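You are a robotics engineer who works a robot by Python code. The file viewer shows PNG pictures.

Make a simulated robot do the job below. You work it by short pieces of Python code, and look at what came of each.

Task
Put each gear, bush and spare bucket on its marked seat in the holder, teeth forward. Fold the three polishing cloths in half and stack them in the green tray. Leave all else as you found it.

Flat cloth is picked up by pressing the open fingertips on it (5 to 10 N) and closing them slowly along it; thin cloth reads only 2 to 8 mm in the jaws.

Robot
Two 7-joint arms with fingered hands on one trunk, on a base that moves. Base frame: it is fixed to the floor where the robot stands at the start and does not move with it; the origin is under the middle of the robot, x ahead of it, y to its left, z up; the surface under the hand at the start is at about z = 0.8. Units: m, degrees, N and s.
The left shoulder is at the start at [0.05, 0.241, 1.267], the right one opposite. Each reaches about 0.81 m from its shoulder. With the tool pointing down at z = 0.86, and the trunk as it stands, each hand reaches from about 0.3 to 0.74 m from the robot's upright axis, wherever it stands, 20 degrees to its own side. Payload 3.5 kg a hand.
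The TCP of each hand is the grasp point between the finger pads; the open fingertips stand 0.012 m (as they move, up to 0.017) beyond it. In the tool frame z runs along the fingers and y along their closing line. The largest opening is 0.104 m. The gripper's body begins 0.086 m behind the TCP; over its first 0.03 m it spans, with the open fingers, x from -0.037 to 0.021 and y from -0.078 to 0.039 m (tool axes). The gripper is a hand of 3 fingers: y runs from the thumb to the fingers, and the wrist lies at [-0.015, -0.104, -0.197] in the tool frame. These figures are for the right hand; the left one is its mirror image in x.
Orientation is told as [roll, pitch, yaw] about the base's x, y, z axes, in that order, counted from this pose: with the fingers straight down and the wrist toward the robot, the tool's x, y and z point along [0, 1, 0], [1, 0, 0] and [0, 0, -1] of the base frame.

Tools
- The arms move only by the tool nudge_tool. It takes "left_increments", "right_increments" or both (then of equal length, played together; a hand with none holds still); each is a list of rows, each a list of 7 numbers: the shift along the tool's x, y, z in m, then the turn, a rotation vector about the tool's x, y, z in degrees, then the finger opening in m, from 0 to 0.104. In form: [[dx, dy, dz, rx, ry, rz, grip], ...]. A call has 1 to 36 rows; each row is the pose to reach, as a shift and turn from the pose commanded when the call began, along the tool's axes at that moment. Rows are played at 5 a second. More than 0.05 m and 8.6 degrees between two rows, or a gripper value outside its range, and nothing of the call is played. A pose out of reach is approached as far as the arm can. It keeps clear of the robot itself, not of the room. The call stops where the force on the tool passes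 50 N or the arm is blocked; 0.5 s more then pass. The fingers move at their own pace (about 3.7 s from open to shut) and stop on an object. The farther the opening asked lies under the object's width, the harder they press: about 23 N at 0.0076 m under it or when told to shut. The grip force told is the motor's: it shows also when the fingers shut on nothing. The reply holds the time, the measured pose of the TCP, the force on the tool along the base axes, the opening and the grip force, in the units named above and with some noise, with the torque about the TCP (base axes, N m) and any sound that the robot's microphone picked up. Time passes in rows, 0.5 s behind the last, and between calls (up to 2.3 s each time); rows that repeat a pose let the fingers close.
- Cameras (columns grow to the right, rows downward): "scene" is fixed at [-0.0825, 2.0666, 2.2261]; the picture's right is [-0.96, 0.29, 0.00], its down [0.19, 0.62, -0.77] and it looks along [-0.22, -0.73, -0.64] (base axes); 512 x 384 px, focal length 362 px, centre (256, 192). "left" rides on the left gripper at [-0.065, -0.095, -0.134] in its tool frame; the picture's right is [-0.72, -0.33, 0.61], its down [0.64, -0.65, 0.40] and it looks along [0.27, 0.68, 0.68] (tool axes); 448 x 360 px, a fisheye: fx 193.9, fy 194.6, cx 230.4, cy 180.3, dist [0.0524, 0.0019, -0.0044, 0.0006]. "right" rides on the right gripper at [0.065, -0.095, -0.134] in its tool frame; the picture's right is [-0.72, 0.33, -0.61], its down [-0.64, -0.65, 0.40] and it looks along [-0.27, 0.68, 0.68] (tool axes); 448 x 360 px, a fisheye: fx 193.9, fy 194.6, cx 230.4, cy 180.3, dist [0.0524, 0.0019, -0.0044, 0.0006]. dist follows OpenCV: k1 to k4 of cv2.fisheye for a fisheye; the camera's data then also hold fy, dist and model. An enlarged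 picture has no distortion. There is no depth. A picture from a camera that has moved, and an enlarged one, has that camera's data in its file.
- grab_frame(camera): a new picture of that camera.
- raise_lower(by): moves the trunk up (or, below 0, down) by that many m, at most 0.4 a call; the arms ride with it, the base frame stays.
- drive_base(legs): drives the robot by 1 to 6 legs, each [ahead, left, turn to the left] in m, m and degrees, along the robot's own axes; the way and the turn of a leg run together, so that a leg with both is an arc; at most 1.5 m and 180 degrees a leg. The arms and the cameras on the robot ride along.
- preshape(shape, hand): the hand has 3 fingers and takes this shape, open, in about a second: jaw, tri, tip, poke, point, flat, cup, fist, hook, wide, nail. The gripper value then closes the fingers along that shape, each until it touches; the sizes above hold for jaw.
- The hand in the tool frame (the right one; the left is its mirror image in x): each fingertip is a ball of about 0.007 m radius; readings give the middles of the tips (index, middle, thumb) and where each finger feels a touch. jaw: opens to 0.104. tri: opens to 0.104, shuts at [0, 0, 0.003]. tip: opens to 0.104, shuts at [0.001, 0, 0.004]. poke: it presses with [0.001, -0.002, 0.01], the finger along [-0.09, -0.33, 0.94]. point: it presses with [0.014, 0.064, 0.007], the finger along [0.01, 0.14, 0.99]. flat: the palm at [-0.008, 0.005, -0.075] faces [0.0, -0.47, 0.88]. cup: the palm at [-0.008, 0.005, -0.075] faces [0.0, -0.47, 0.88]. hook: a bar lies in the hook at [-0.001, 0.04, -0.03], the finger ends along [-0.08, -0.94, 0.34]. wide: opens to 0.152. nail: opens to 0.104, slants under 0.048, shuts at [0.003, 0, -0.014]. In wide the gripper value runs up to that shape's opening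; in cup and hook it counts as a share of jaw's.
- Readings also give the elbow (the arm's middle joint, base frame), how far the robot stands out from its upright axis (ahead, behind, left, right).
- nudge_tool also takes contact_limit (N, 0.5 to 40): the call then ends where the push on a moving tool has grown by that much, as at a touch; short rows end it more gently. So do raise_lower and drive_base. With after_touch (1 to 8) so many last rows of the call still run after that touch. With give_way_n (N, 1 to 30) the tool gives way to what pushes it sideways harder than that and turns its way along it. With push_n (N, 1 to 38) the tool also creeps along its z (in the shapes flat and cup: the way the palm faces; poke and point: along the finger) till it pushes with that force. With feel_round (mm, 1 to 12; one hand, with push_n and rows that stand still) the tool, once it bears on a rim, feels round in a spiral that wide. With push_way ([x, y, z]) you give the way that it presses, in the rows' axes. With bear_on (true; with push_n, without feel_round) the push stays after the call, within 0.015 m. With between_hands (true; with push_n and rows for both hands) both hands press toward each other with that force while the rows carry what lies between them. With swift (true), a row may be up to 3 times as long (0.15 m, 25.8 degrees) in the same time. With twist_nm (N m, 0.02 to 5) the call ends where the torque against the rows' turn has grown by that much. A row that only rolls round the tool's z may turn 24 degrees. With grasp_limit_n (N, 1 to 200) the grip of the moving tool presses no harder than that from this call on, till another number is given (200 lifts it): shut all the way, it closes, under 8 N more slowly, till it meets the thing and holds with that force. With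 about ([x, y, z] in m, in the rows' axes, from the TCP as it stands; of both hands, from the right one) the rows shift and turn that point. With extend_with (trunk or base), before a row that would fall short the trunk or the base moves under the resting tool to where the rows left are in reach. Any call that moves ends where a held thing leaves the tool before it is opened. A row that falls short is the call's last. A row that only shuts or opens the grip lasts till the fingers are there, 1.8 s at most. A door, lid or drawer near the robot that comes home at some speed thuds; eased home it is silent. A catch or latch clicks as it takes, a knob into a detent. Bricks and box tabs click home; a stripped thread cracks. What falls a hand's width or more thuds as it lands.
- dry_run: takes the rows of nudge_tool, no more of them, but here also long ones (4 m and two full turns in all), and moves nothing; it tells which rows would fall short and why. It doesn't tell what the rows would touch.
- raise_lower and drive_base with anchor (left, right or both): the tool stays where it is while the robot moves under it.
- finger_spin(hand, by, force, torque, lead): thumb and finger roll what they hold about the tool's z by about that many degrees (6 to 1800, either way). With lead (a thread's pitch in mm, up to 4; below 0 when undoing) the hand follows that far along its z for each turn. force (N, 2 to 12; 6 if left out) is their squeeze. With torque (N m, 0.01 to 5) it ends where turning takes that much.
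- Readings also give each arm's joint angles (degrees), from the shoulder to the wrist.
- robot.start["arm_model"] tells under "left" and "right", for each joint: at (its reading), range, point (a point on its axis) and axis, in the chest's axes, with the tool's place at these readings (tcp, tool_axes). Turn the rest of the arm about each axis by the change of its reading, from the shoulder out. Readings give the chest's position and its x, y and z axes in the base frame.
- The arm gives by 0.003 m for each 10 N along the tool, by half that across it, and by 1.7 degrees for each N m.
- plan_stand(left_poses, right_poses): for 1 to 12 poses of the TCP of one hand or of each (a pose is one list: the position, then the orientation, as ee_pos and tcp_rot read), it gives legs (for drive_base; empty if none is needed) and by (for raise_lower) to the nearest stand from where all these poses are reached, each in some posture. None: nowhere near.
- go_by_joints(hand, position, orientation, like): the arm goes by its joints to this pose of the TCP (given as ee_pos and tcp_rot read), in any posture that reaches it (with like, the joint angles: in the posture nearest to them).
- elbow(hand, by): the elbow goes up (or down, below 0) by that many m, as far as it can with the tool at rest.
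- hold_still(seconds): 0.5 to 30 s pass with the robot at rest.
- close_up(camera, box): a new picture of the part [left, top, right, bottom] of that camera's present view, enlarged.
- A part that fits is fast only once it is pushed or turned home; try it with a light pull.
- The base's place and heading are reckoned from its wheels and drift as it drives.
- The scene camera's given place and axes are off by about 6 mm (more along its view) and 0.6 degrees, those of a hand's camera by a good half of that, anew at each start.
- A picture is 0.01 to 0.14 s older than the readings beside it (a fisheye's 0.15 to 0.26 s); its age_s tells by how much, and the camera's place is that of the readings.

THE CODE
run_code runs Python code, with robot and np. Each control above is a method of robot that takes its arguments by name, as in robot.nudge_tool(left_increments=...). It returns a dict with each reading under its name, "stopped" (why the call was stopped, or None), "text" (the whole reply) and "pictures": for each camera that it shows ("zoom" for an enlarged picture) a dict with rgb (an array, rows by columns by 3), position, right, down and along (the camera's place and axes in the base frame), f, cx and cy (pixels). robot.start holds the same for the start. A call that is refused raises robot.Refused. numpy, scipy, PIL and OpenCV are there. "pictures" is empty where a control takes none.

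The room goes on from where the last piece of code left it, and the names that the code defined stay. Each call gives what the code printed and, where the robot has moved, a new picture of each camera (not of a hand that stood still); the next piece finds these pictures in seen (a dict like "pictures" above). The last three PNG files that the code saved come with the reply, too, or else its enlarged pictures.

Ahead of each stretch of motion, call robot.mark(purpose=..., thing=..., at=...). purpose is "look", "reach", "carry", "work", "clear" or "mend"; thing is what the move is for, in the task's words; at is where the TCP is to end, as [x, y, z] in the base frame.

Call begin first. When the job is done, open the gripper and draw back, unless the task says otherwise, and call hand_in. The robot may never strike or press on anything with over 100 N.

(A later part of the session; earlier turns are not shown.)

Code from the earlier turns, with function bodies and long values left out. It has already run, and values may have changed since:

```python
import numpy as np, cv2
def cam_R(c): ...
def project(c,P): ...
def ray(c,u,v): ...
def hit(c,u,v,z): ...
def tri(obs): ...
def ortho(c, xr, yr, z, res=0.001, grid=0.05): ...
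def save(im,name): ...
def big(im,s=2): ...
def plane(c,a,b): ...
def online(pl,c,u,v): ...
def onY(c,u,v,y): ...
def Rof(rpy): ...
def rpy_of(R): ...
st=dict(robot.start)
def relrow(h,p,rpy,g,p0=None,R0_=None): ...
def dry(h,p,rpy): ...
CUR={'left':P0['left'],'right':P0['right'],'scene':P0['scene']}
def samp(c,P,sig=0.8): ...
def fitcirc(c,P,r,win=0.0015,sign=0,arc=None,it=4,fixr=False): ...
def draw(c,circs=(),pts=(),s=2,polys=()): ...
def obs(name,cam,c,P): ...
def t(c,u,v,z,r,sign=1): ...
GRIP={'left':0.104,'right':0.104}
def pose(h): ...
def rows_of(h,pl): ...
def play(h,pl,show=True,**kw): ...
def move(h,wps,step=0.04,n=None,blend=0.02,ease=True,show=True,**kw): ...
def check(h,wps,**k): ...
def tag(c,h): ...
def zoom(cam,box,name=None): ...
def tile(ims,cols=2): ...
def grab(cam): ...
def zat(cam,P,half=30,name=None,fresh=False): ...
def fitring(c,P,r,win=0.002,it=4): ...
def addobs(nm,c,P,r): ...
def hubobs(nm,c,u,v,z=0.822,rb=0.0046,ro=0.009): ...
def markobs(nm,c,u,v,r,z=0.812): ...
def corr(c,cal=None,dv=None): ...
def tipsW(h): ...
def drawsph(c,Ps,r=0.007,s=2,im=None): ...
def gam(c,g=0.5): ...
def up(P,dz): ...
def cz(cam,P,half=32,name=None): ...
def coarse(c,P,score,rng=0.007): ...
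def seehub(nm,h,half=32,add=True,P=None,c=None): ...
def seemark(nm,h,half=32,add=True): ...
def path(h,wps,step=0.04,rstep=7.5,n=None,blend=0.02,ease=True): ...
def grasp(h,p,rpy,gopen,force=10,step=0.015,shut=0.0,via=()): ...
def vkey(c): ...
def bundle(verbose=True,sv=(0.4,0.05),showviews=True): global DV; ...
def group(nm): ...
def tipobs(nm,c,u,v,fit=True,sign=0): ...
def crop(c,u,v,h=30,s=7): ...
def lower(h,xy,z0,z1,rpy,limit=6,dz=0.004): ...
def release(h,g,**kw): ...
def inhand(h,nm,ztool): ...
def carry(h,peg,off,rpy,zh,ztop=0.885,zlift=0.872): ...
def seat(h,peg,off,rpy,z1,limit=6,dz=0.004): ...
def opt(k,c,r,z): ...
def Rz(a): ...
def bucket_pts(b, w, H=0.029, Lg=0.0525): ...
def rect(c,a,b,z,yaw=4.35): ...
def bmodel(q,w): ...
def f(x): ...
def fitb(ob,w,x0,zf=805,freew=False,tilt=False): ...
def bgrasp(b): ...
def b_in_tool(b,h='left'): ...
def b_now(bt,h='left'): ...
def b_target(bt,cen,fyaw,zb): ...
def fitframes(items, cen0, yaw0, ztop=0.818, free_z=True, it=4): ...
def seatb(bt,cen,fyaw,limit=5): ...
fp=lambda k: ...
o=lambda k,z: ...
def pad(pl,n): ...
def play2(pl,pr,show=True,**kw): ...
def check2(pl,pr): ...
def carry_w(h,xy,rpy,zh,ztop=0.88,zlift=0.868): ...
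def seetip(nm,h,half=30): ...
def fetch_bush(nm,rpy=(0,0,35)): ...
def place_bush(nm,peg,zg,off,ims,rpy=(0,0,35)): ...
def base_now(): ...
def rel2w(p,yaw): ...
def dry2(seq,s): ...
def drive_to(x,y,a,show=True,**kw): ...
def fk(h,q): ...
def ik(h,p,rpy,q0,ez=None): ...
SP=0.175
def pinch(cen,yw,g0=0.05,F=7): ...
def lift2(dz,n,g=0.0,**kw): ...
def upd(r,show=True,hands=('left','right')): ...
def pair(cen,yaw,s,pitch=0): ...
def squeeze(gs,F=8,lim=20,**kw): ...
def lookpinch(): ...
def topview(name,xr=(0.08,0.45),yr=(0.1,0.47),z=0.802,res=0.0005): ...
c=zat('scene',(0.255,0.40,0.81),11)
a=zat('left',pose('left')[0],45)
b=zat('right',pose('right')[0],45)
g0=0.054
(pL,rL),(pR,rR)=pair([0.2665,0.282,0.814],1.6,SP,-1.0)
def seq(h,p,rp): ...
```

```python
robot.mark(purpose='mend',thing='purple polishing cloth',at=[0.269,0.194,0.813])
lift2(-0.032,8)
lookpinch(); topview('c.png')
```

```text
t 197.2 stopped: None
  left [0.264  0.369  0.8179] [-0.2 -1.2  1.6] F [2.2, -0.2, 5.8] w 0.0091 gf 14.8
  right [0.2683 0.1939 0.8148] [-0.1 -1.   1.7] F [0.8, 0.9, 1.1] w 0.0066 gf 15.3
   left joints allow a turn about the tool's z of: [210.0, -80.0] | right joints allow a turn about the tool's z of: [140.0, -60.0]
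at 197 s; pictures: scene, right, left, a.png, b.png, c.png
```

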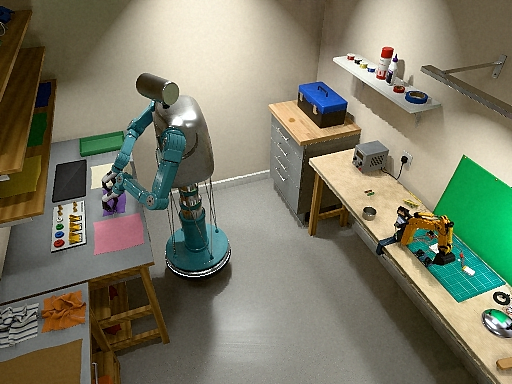

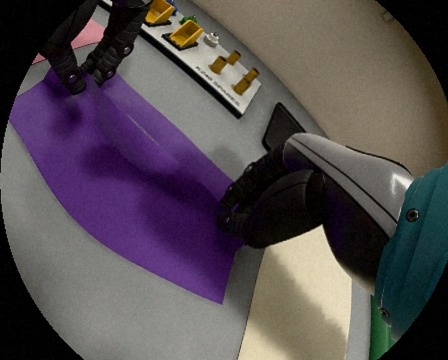

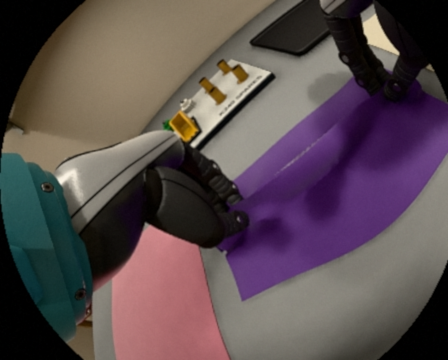

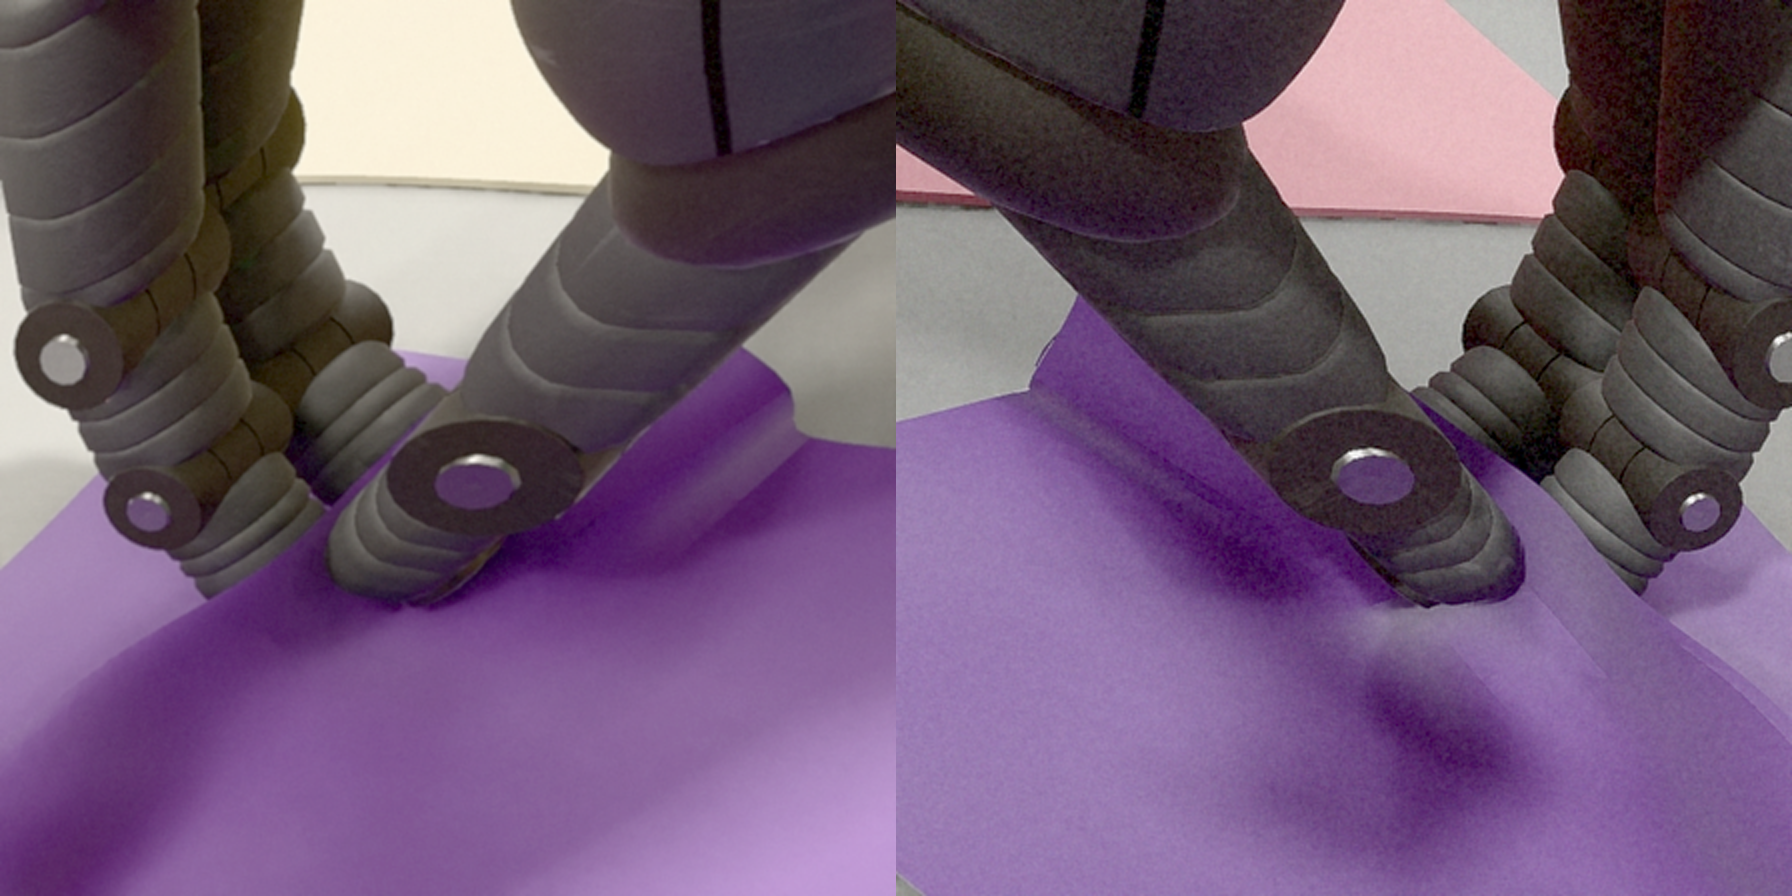

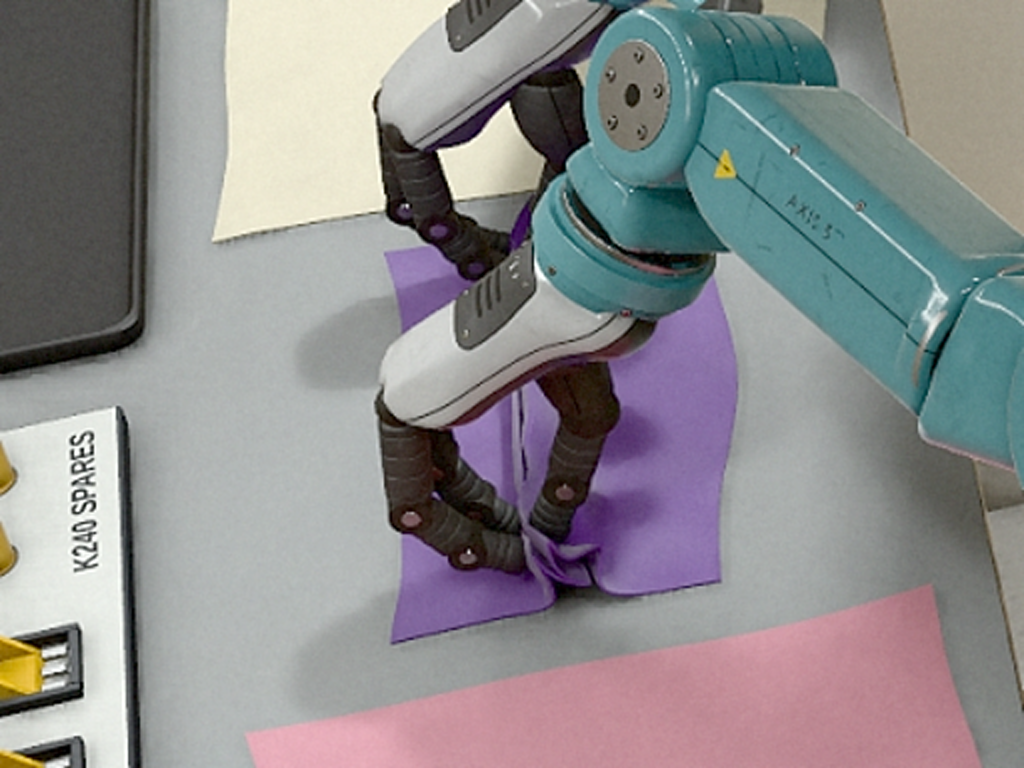

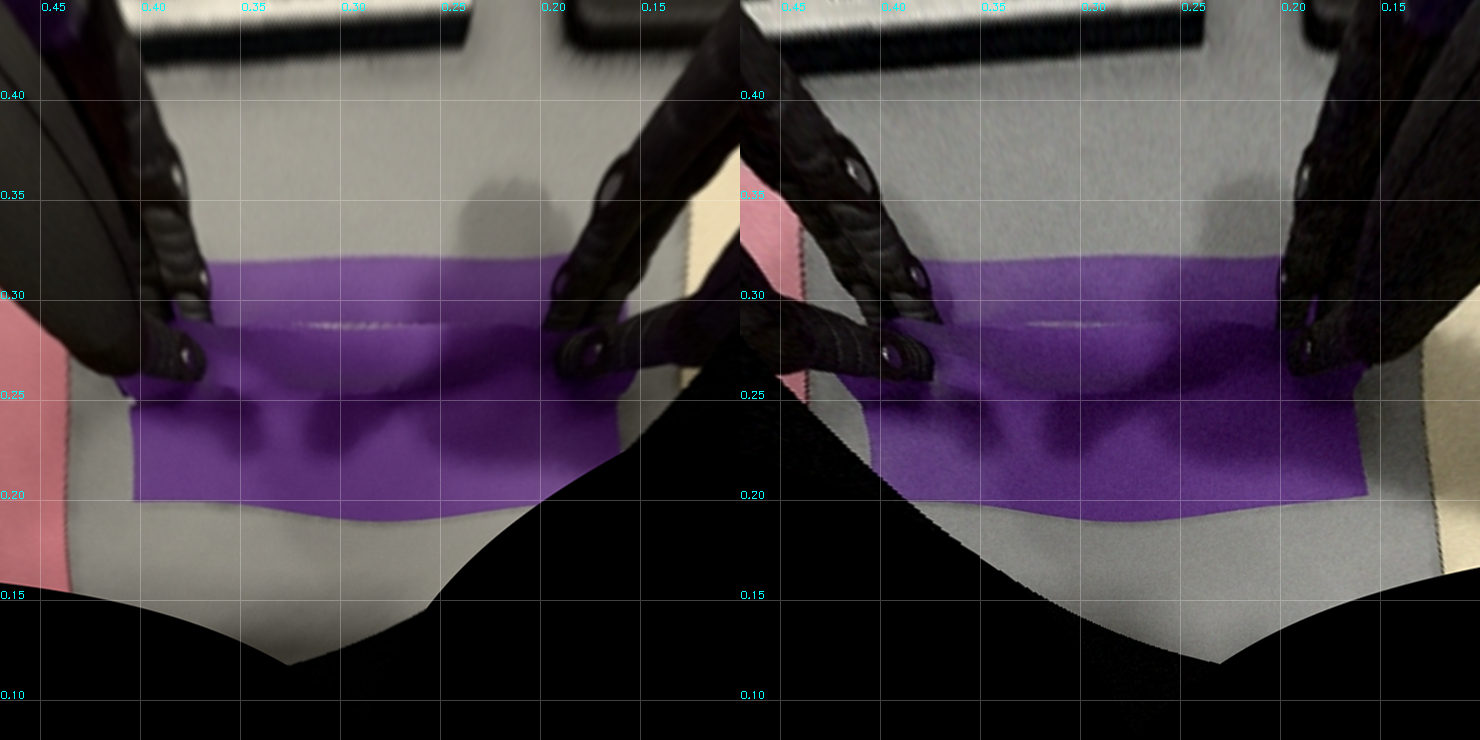

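```python
def both(wps,n=None,step=0.03,blend=0.01,yaw=1.6,pitch=-0.5,sp=None,dry_only=False,**kw):
    # wps: (centre xyz, grip[, yaw[, pitch]])
    wl=[];wr=[]
    for w in wps:
        (pL,rL),(pR,rR)=pair(w[0],w[2] if len(w)>2 else yaw,sp or SP,w[3] if len(w)>3 else pitch); wl.append((pL,rL,w[1])); wr.append((pR,rR,w[1]))
    if n is None: n=max(len(path('left',wl,step)),len(path('right',wr,step)))
    pl,pr=path('left',wl,n=n,blend=blend),path('right',wr,n=n,blend=blend)
    if dry_only: return check2(pl,pr)
    return play2(pl,pr,**kw)
def stroke(dx,g,F=3,n=8):
    out={}
    for h in ('left','right'):
        p,R=pose(h); d=R.T@(Rz(1.6)@np.array([dx,0,0]))
        s=np.r_[0,0,(1-np.cos(np.linspace(0,np.pi,n+1)[1:]))/2]
        out[h+'_increments']=[[float(x) for x in d*k]+[0,0,0,g] for k in s]
    return upd(robot.nudge_tool(**out,push_n=F))
print(both([((0.22,0.282,0.83),0.016),((0.145,0.282,0.813),0.016)],dry_only=True))
robot.mark(purpose='mend',thing='purple polishing cloth',at=[0.15,0.194,0.813])
rows=[[0,0,-0.002,0,0,0,0.02],[0,0,-0.004,0,0,0,0.024],[0,0,-0.006,0,0,0,0.024]]
upd(robot.nudge_tool(left_increments=rows,right_increments=rows)); GRIP['left']=GRIP['right']=0.024
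both([((0.266,0.282,0.848),0.024),((0.222,0.282,0.846),0.014),((0.221,0.282,0.8145),0.014)],step=0.02)
stroke(-0.073,0.014)
grab('scene');grab('left');grab('right')
c=zat('scene',(0.235,0.28,0.81),28); save(big(gam(c,0.7)['rgb']),'b.png'); topview('c.png')
```

```text
['every row is in reach']
t 198.3 stopped: None
  left [0.2621 0.3692 0.8215] [ 0.  -0.9  1.5] F [0.2, -0.2, 0.0] w 0.0259 gf 0.0
  right [0.268  0.194  0.8208] [ 0.  -1.   1.7] F [1.6, -0.2, 0.2] w 0.0259 gf 0.1
   left joints allow a turn about the tool's z of: [210.0, -80.0] | right joints allow a turn about the tool's z of: [140.0, -60.0]
t 200.4 stopped: None
  left [0.2188 0.37   0.8146] [ 0.1 -0.4  1.5] F [0.3, -0.1, 0.2] w 0.0157 gf 0.0
  right [0.2234 0.1948 0.8143] [ 0.1 -0.5  1.7] F [0.4, -0.4, 1.1] w 0.0129 gf 0.1
   left joints allow a turn about the tool's z of: [240.0, -70.0] | right joints allow a turn about the tool's z of: [70.0, -70.0]
t 202.9 stopped: None
  left [0.1463 0.3673 0.8125] [ 0.  -0.5  1.5] F [2.5, 0.1, 4.3] w 0.0143 gf 0.1
  right [0.1513 0.1924 0.8125] [ 0.2 -0.6  1.7] F [4.1, -0.3, 4.8] w 0.0136 gf 0.1
   left joints allow a turn about the tool's z of: [290.0, -60.0] | right joints allow a turn about the tool's z of: [60.0, -90.0]
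at 203 s; pictures: scene, right, left, b.png, c.png
```

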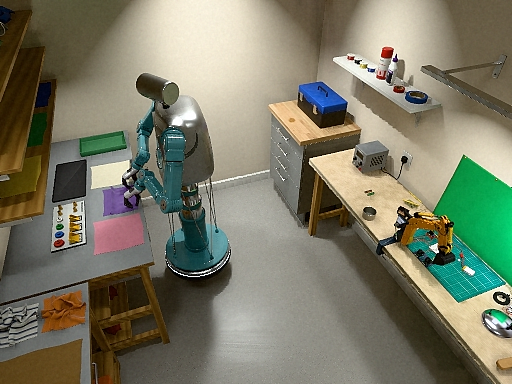

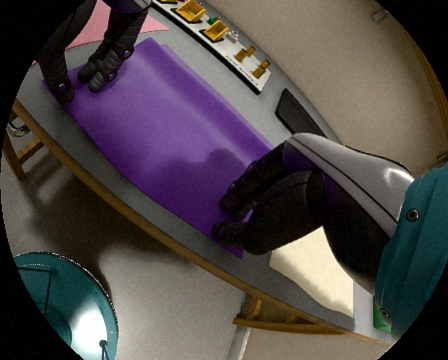

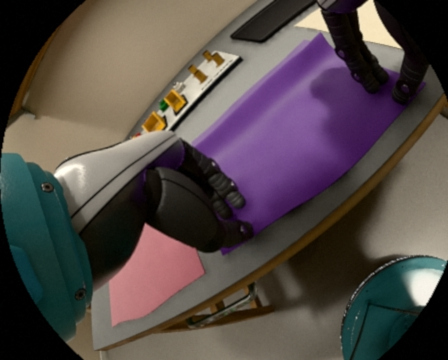

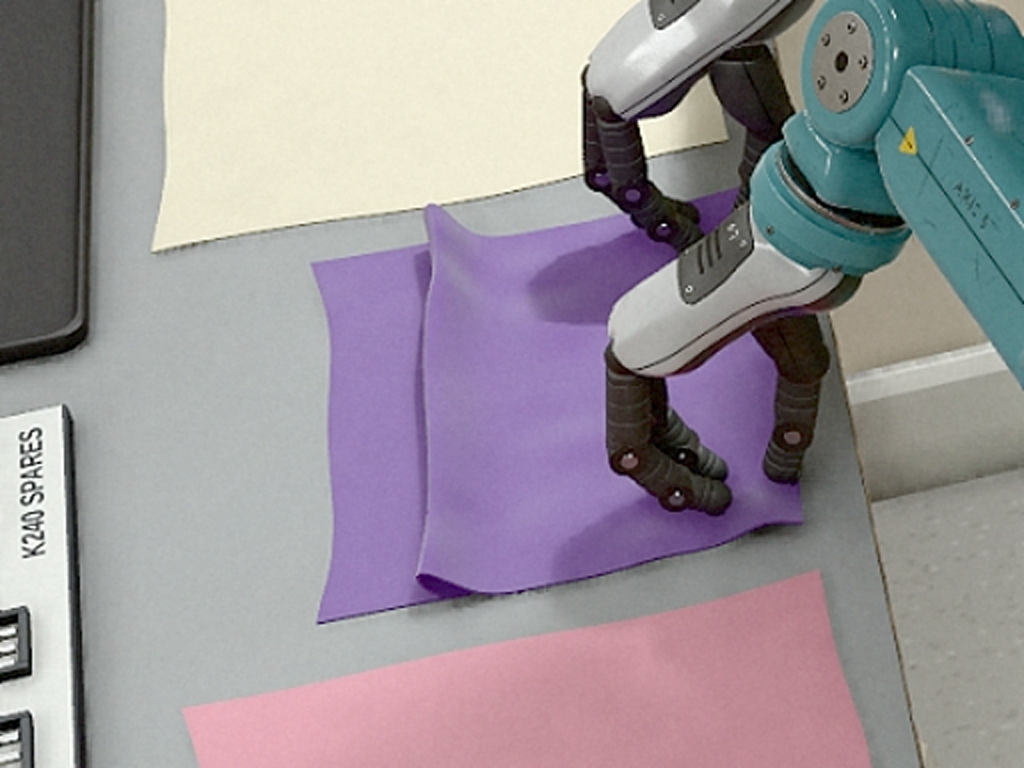

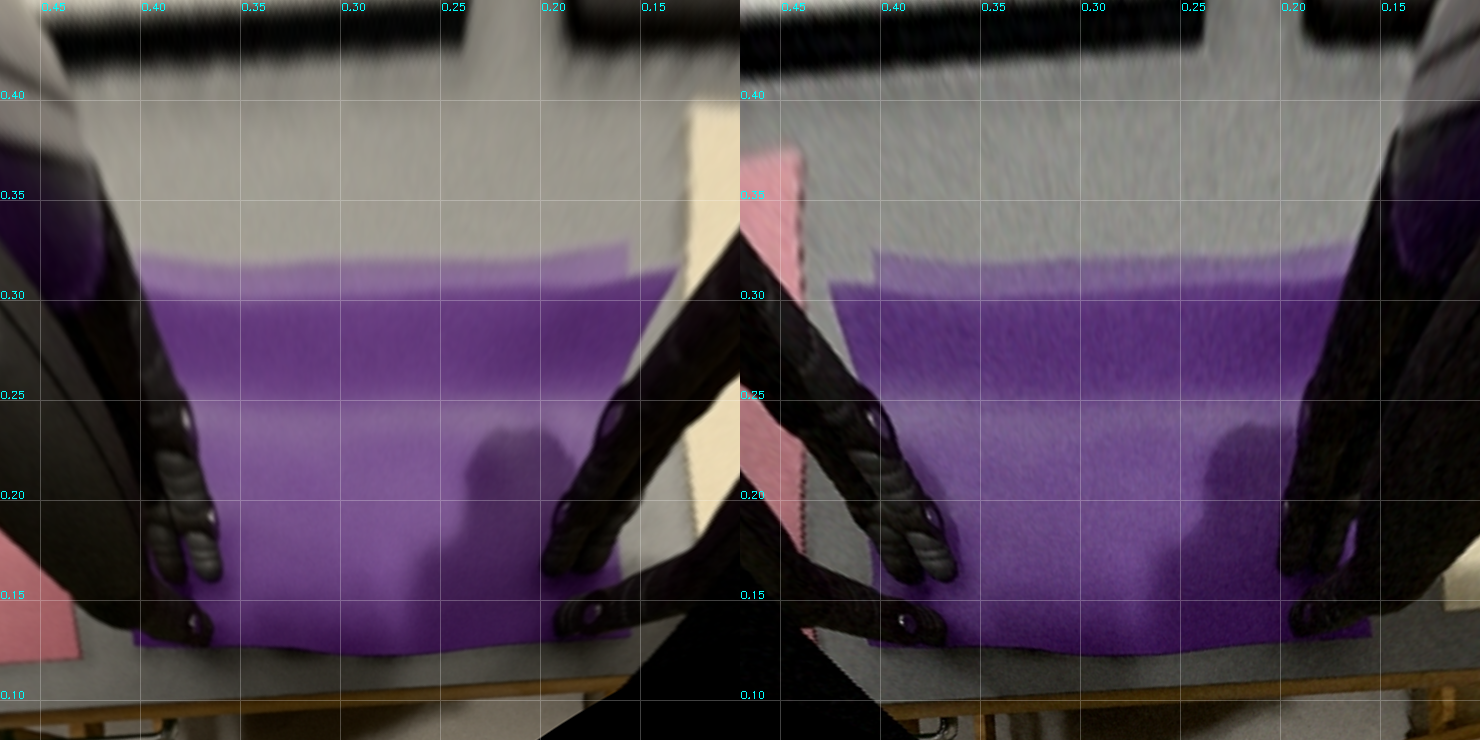

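```python
robot.mark(purpose='mend',thing='purple polishing cloth',at=[0.368,0.196,0.813])
both([((0.152,0.280,0.835),0.014),((0.25,0.281,0.85),0.006),((0.306,0.281,0.848),0.006),((0.305,0.281,0.8145),0.006)],step=0.03)
stroke(0.062,0.006)
grab('scene');grab('left');grab('right')
c=zat('scene',(0.255,0.28,0.81),28); save(big(gam(c,0.7)['rgb']),'b.png'); topview('c.png')
```

```text
t 205.2 stopped: None
  left [0.302  0.3693 0.8126] [ 0.2 -0.3  1.5] F [-0.4, 0.5, 1.9] w 0.0063 gf 0.0
  right [0.3068 0.1935 0.8122] [-0.4 -0.4  1.7] F [0.7, -0.9, 2.0] w 0.007 gf 0.1
   left joints allow a turn about the tool's z of: [130.0, -110.0] | right joints allow a turn about the tool's z of: [100.0, -50.0]
t 207.7 stopped: None
  left [0.3637 0.371  0.8129] [ 0.1 -0.3  1.5] F [-1.3, -0.4, 2.7] w 0.0049 gf 0.0
  right [0.3688 0.1952 0.8126] [-0.4 -0.4  1.7] F [0.2, 0.4, 3.7] w 0.0056 gf 0.1
   left joints allow a turn about the tool's z of: [90.0, -70.0] | right joints allow a turn about the tool's z of: [70.0, -40.0]
at 208 s; pictures: scene, right, left, b.png, c.png
```

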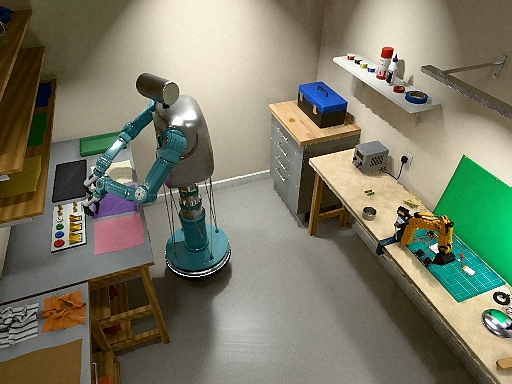

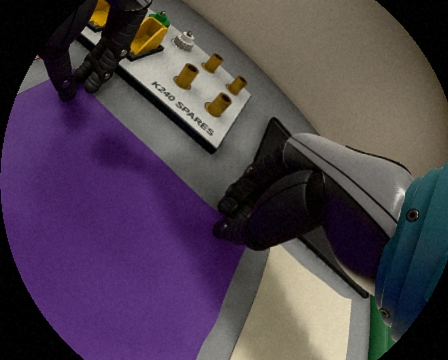

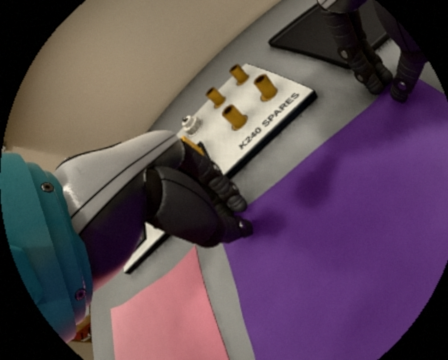

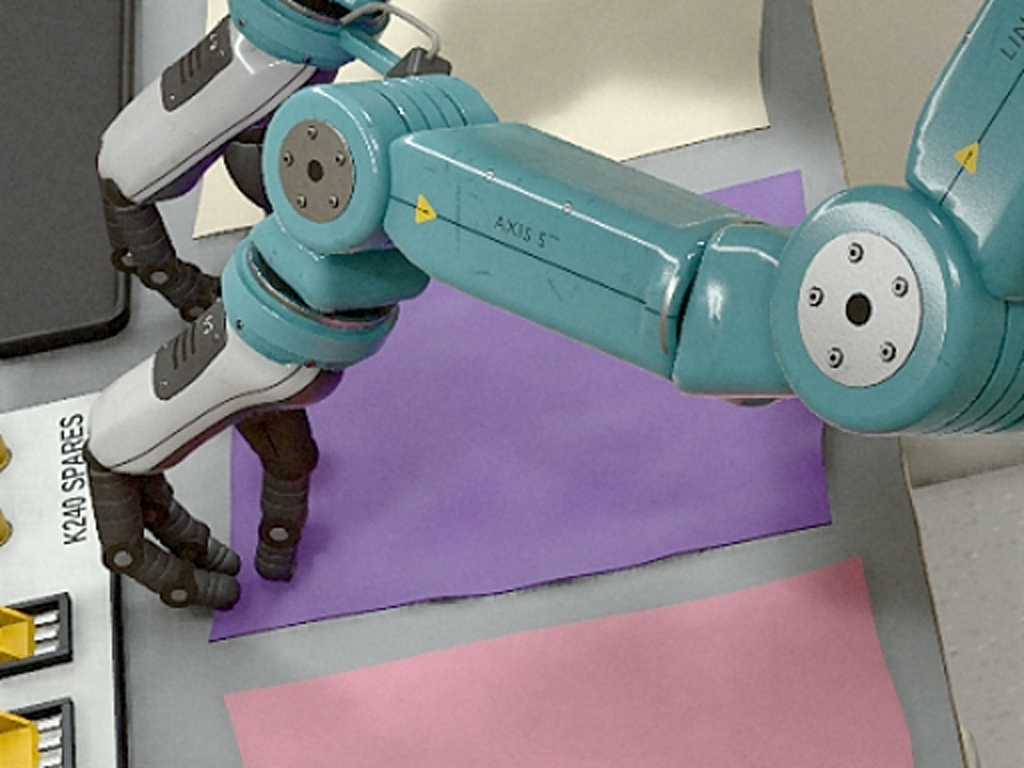

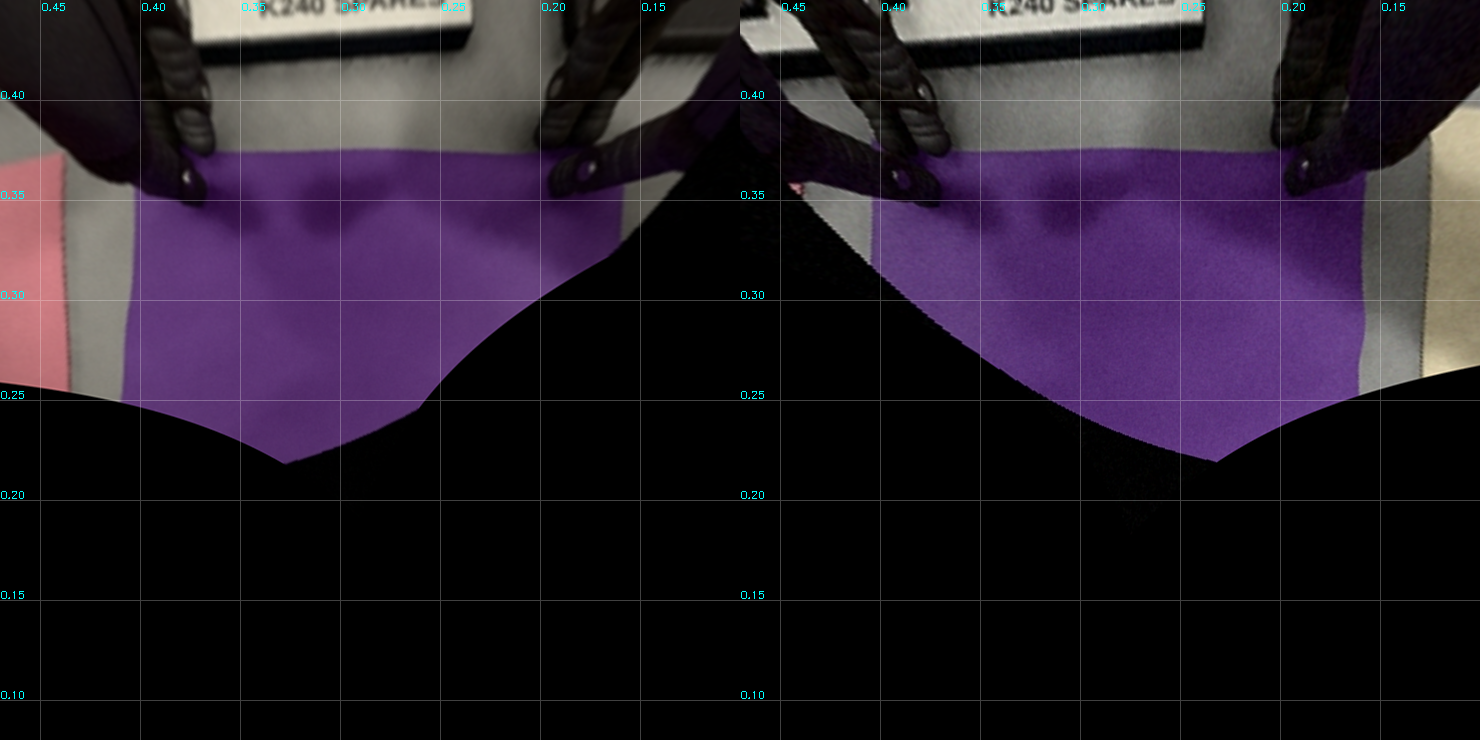

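```python
g0=0.078
robot.mark(purpose='mend',thing='purple polishing cloth',at=[0.255,0.194,0.812])
both([((0.364,0.283,0.83),0.02,1.2,-0.8),((0.33,0.283,0.842),g0,1.2,-0.8),((0.2535,0.282,0.84),g0,1.2,-0.8),((0.2535,0.282,0.8145),g0,1.2,-0.8)],n=13)
grab('left');grab('right'); topview('d.png')
squeeze([g0]*4+list(np.arange(g0-0.004,0.025,-0.004)),F=10)
lookpinch(); topview('c.png')
```

```text
t 210.8 stopped: None
  left [0.2518 0.3695 0.813 ] [ 0.  -0.8  1.5] F [-0.7, -0.6, 0.3] w 0.0773 gf 0.0
  right [0.2552 0.1946 0.8134] [ 0.1 -0.5  0.9] F [0.1, 0.2, 1.2] w 0.0791 gf 0.0
   left joints allow a turn about the tool's z of: [220.0, -80.0] | right joints allow a turn about the tool's z of: [80.0, -60.0]
t 223.6 stopped: None
  left [0.2536 0.3686 0.812 ] [-0.2 -1.2  1.6] F [1.9, -0.2, 11.8] w 0.0248 gf 0.0
  right [0.2553 0.1965 0.8113] [ 0.3 -0.7  1. ] F [-1.4, 0.4, 9.1] w 0.0252 gf 1.2
   left joints allow a turn about the tool's z of: [220.0, -80.0] | right joints allow a turn about the tool's z of: [90.0, -60.0]
left [[-0.0066, 0.0202, 0.0037], [0.0111, 0.0198, 0.0045], [-0.0002, -0.0174, 0.0033]] [None, None, [-0.0031, -0.0204, 0.0117]]
right [[0.0049, 0.0147, 0.0022], [-0.0101, 0.0192, 0.0029], [-0.0003, -0.0167, 0.0019]] None
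at 224 s; pictures: scene, right, left, a.png, b.png, c.png
```

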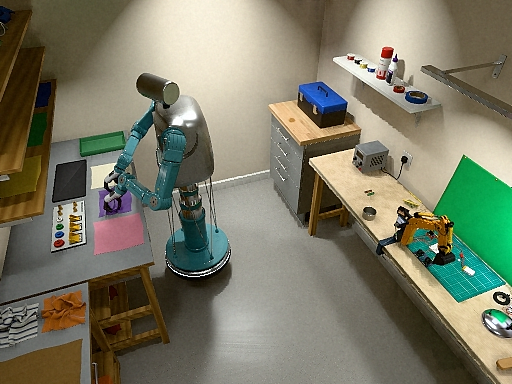

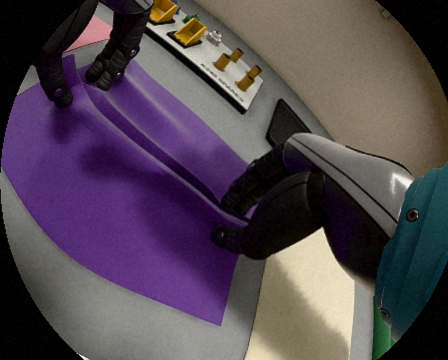

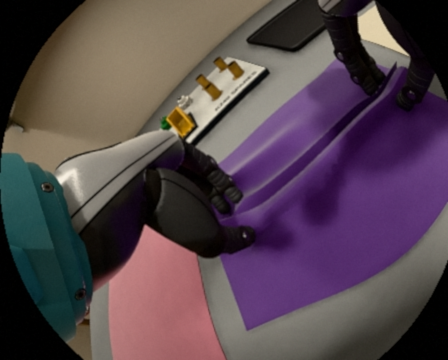

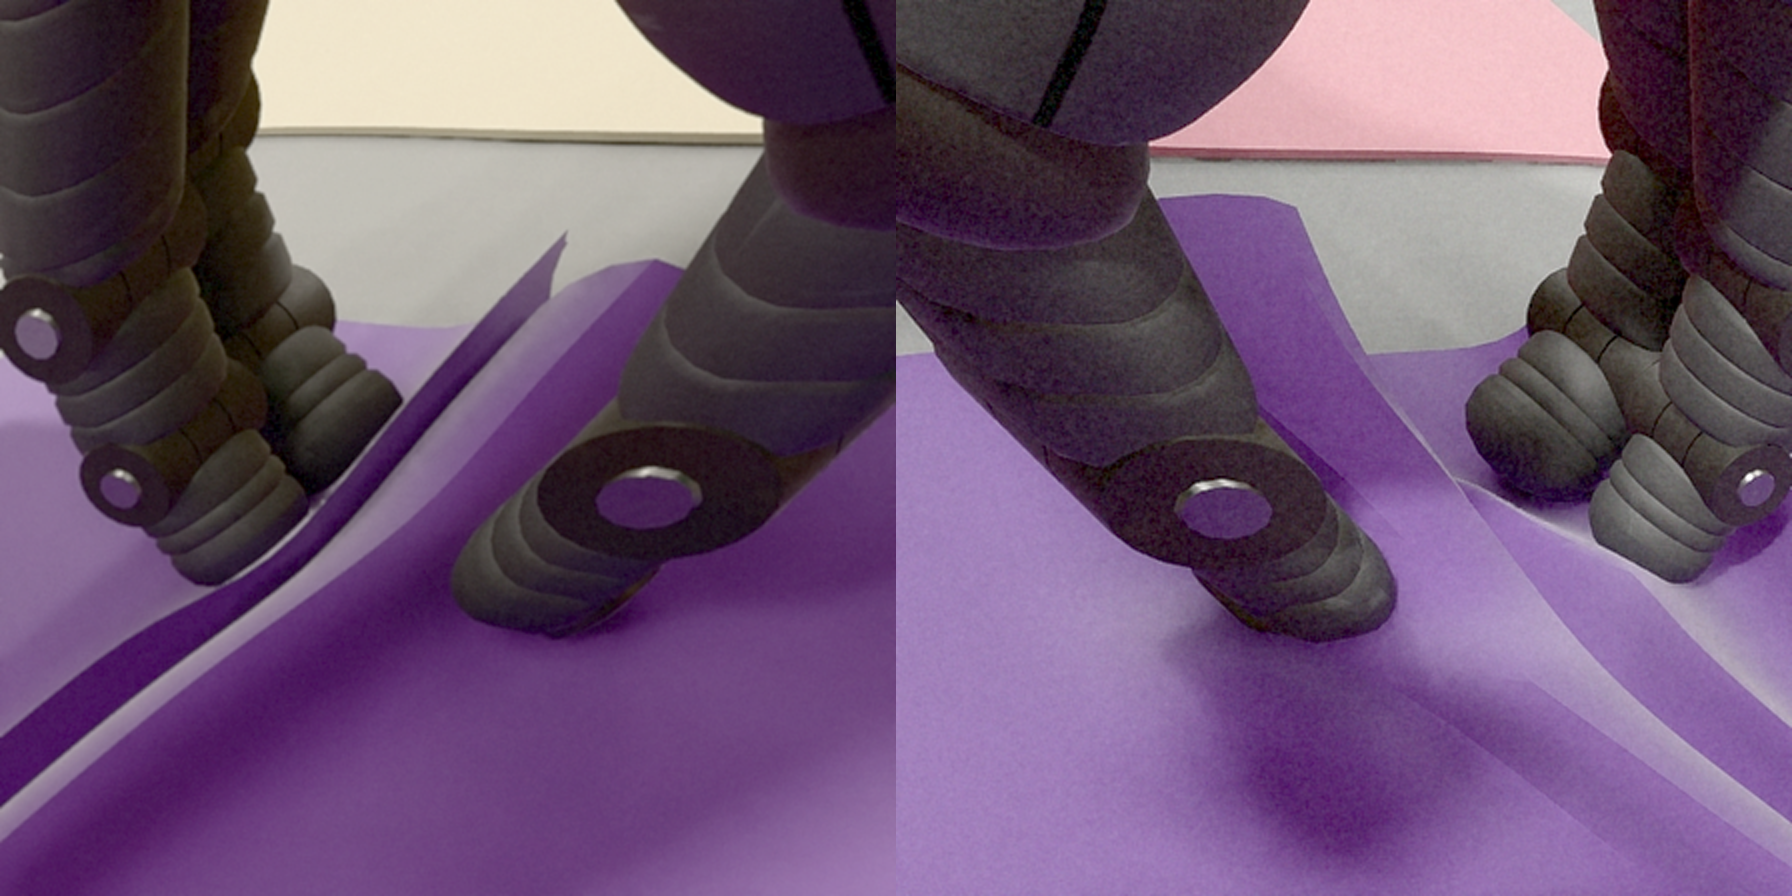

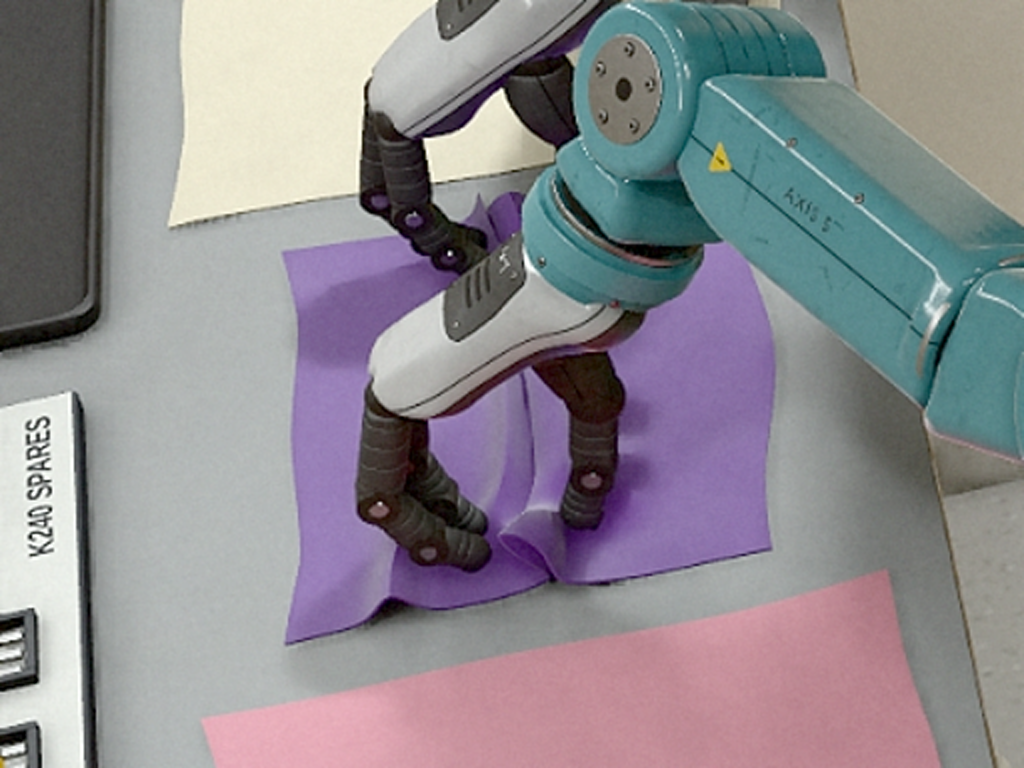

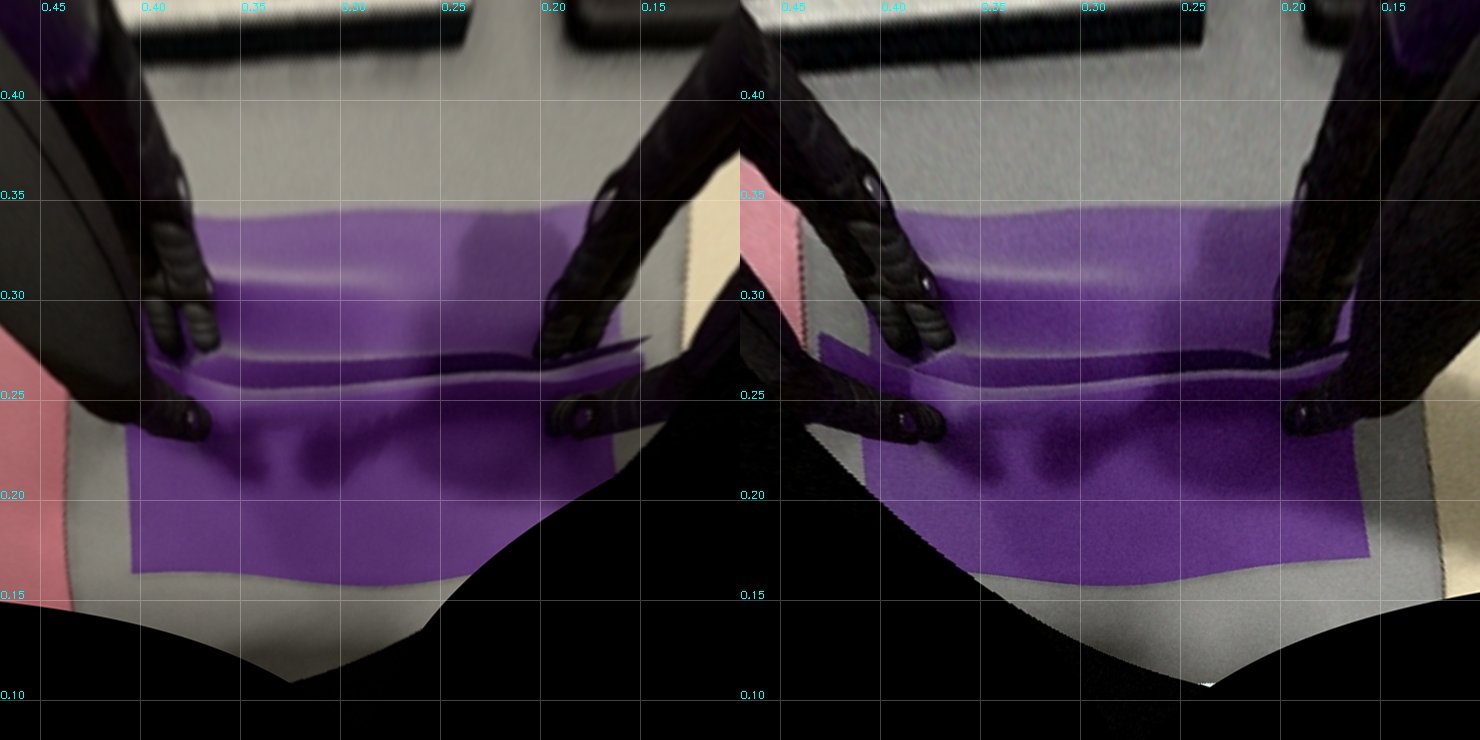

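```python
a=cz('left',(0.26,0.16,0.815),22); b=cz('right',(0.26,0.16,0.815),30); c=zat('scene',(0.26,0.16,0.815),9)
d=cz('right',(0.255,0.41,0.815),22); e=cz('left',(0.255,0.41,0.815),30); f=zat('scene',(0.27,0.41,0.81),11)
def vert(c,y,xr=(0.2,0.32),zr=(0.79,0.85),res=0.00015):
    xs=np.arange(xr[0],xr[1],res); zs=np.arange(zr[1],zr[0],-res); Z,X=np.meshgrid(zs,xs,indexing='ij')
    uv=np.nan_to_num(project(c,np.stack([X,np.full_like(X,y),Z],-1)),nan=-10).astype(np.float32)
    im=cv2.remap(np.ascontiguousarray(gam(c,0.6)['rgb']),uv[...,0]-0.5,uv[...,1]-0.5,cv2.INTER_CUBIC)
    for x in np.arange(xr[0],xr[1],0.01): k=int((x-xr[0])/res); cv2.line(im,(k,0),(k,12),(255,255,0),1); cv2.putText(im,'%.2f'%x,(k+2,22),0,0.4,(0,0,0),1)
    for z in np.arange(zr[0],zr[1],0.01): k=int((zr[1]-z)/res); cv2.line(im,(0,k),(12,k),(255,255,0),1); cv2.putText(im,'%.2f'%z,(14,k+4),0,0.4,(0,0,0),1)
    return im
sc2=dict(f); sc2['position']=f['position']+np.array([0.004,0.007,0])
save(np.vstack([np.hstack([vert(a,0.162),vert(d,0.406)]),np.hstack([vert(c,0.156),vert(sc2,0.408,(0.2,0.32))])]),'a.png')
```

```text
at 224 s; pictures: a.png
```

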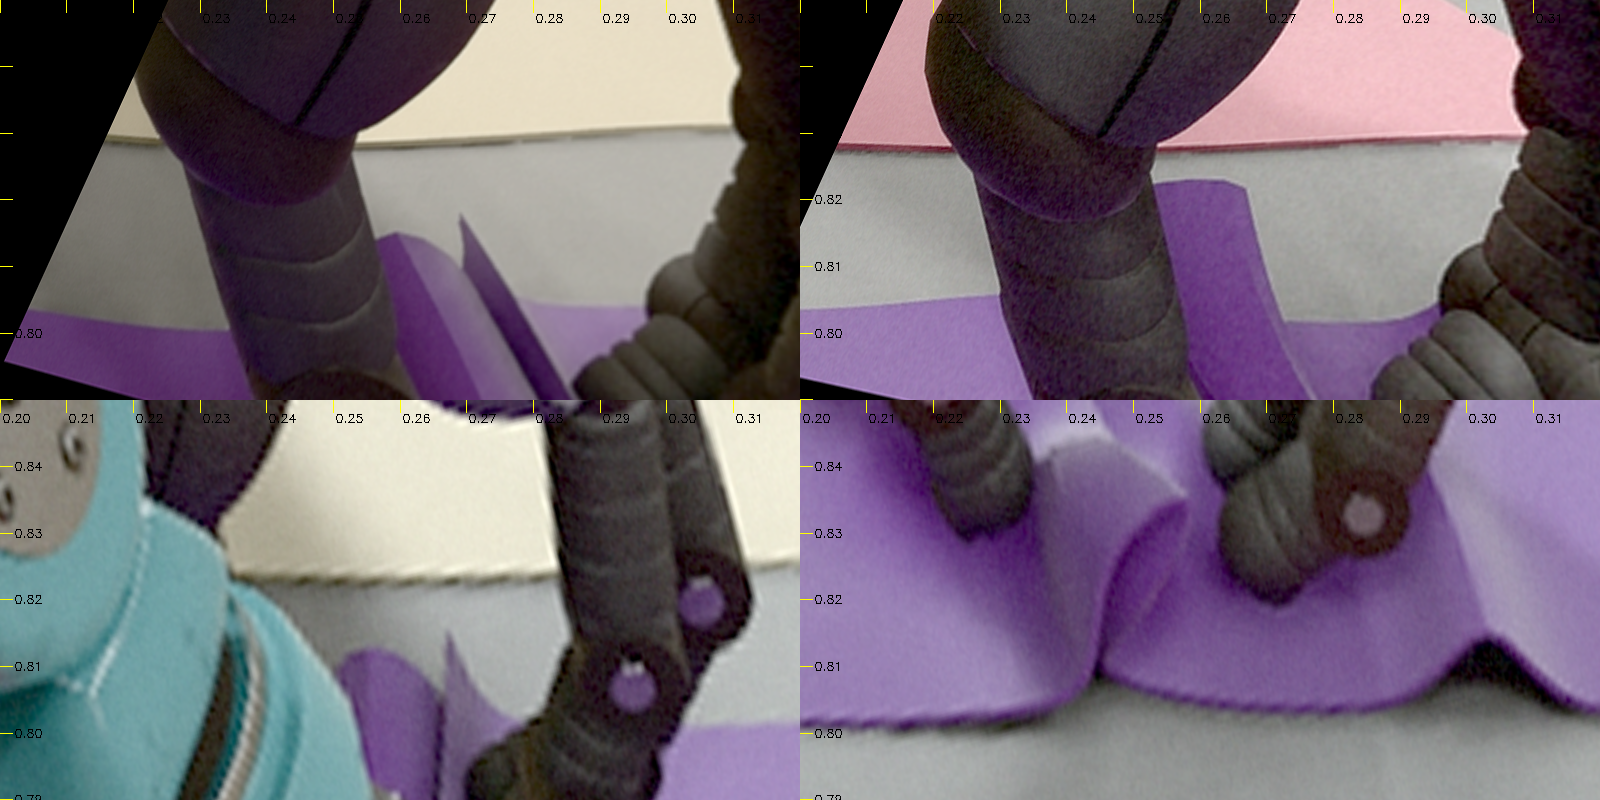

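```python
robot.mark(purpose='mend',thing='purple polishing cloth',at=[0.255,0.195,0.812])
squeeze([0.06,0.096],F=6)
grab('scene');grab('left');grab('right')
c=zat('scene',(0.255,0.28,0.81),28); save(big(gam(c,0.7)['rgb']),'b.png'); topview('c.png')
```

```text
t 226.8 stopped: None
  left [0.2507 0.3684 0.8098] [-0.1 -1.3  1.5] F [-3.7, -1.1, 9.1] w 0.0948 gf 0.1
  right [0.2552 0.1953 0.8103] [ 0.2 -1.2  0.9] F [-0.3, 1.1, 6.9] w 0.0963 gf 0.0
   left joints allow a turn about the tool's z of: [220.0, -80.0] | right joints allow a turn about the tool's z of: [90.0, -60.0]
left [[-0.0053, 0.0566, 0.0044], [0.011, 0.0552, 0.0033], [0.0005, -0.0618, 0.0012]] None
right [[0.0067, 0.0549, 0.0037], [-0.011, 0.0558, 0.0031], [0.0007, -0.0614, 0.0014]] None
at 227 s; pictures: scene, right, left, b.png, c.png
```

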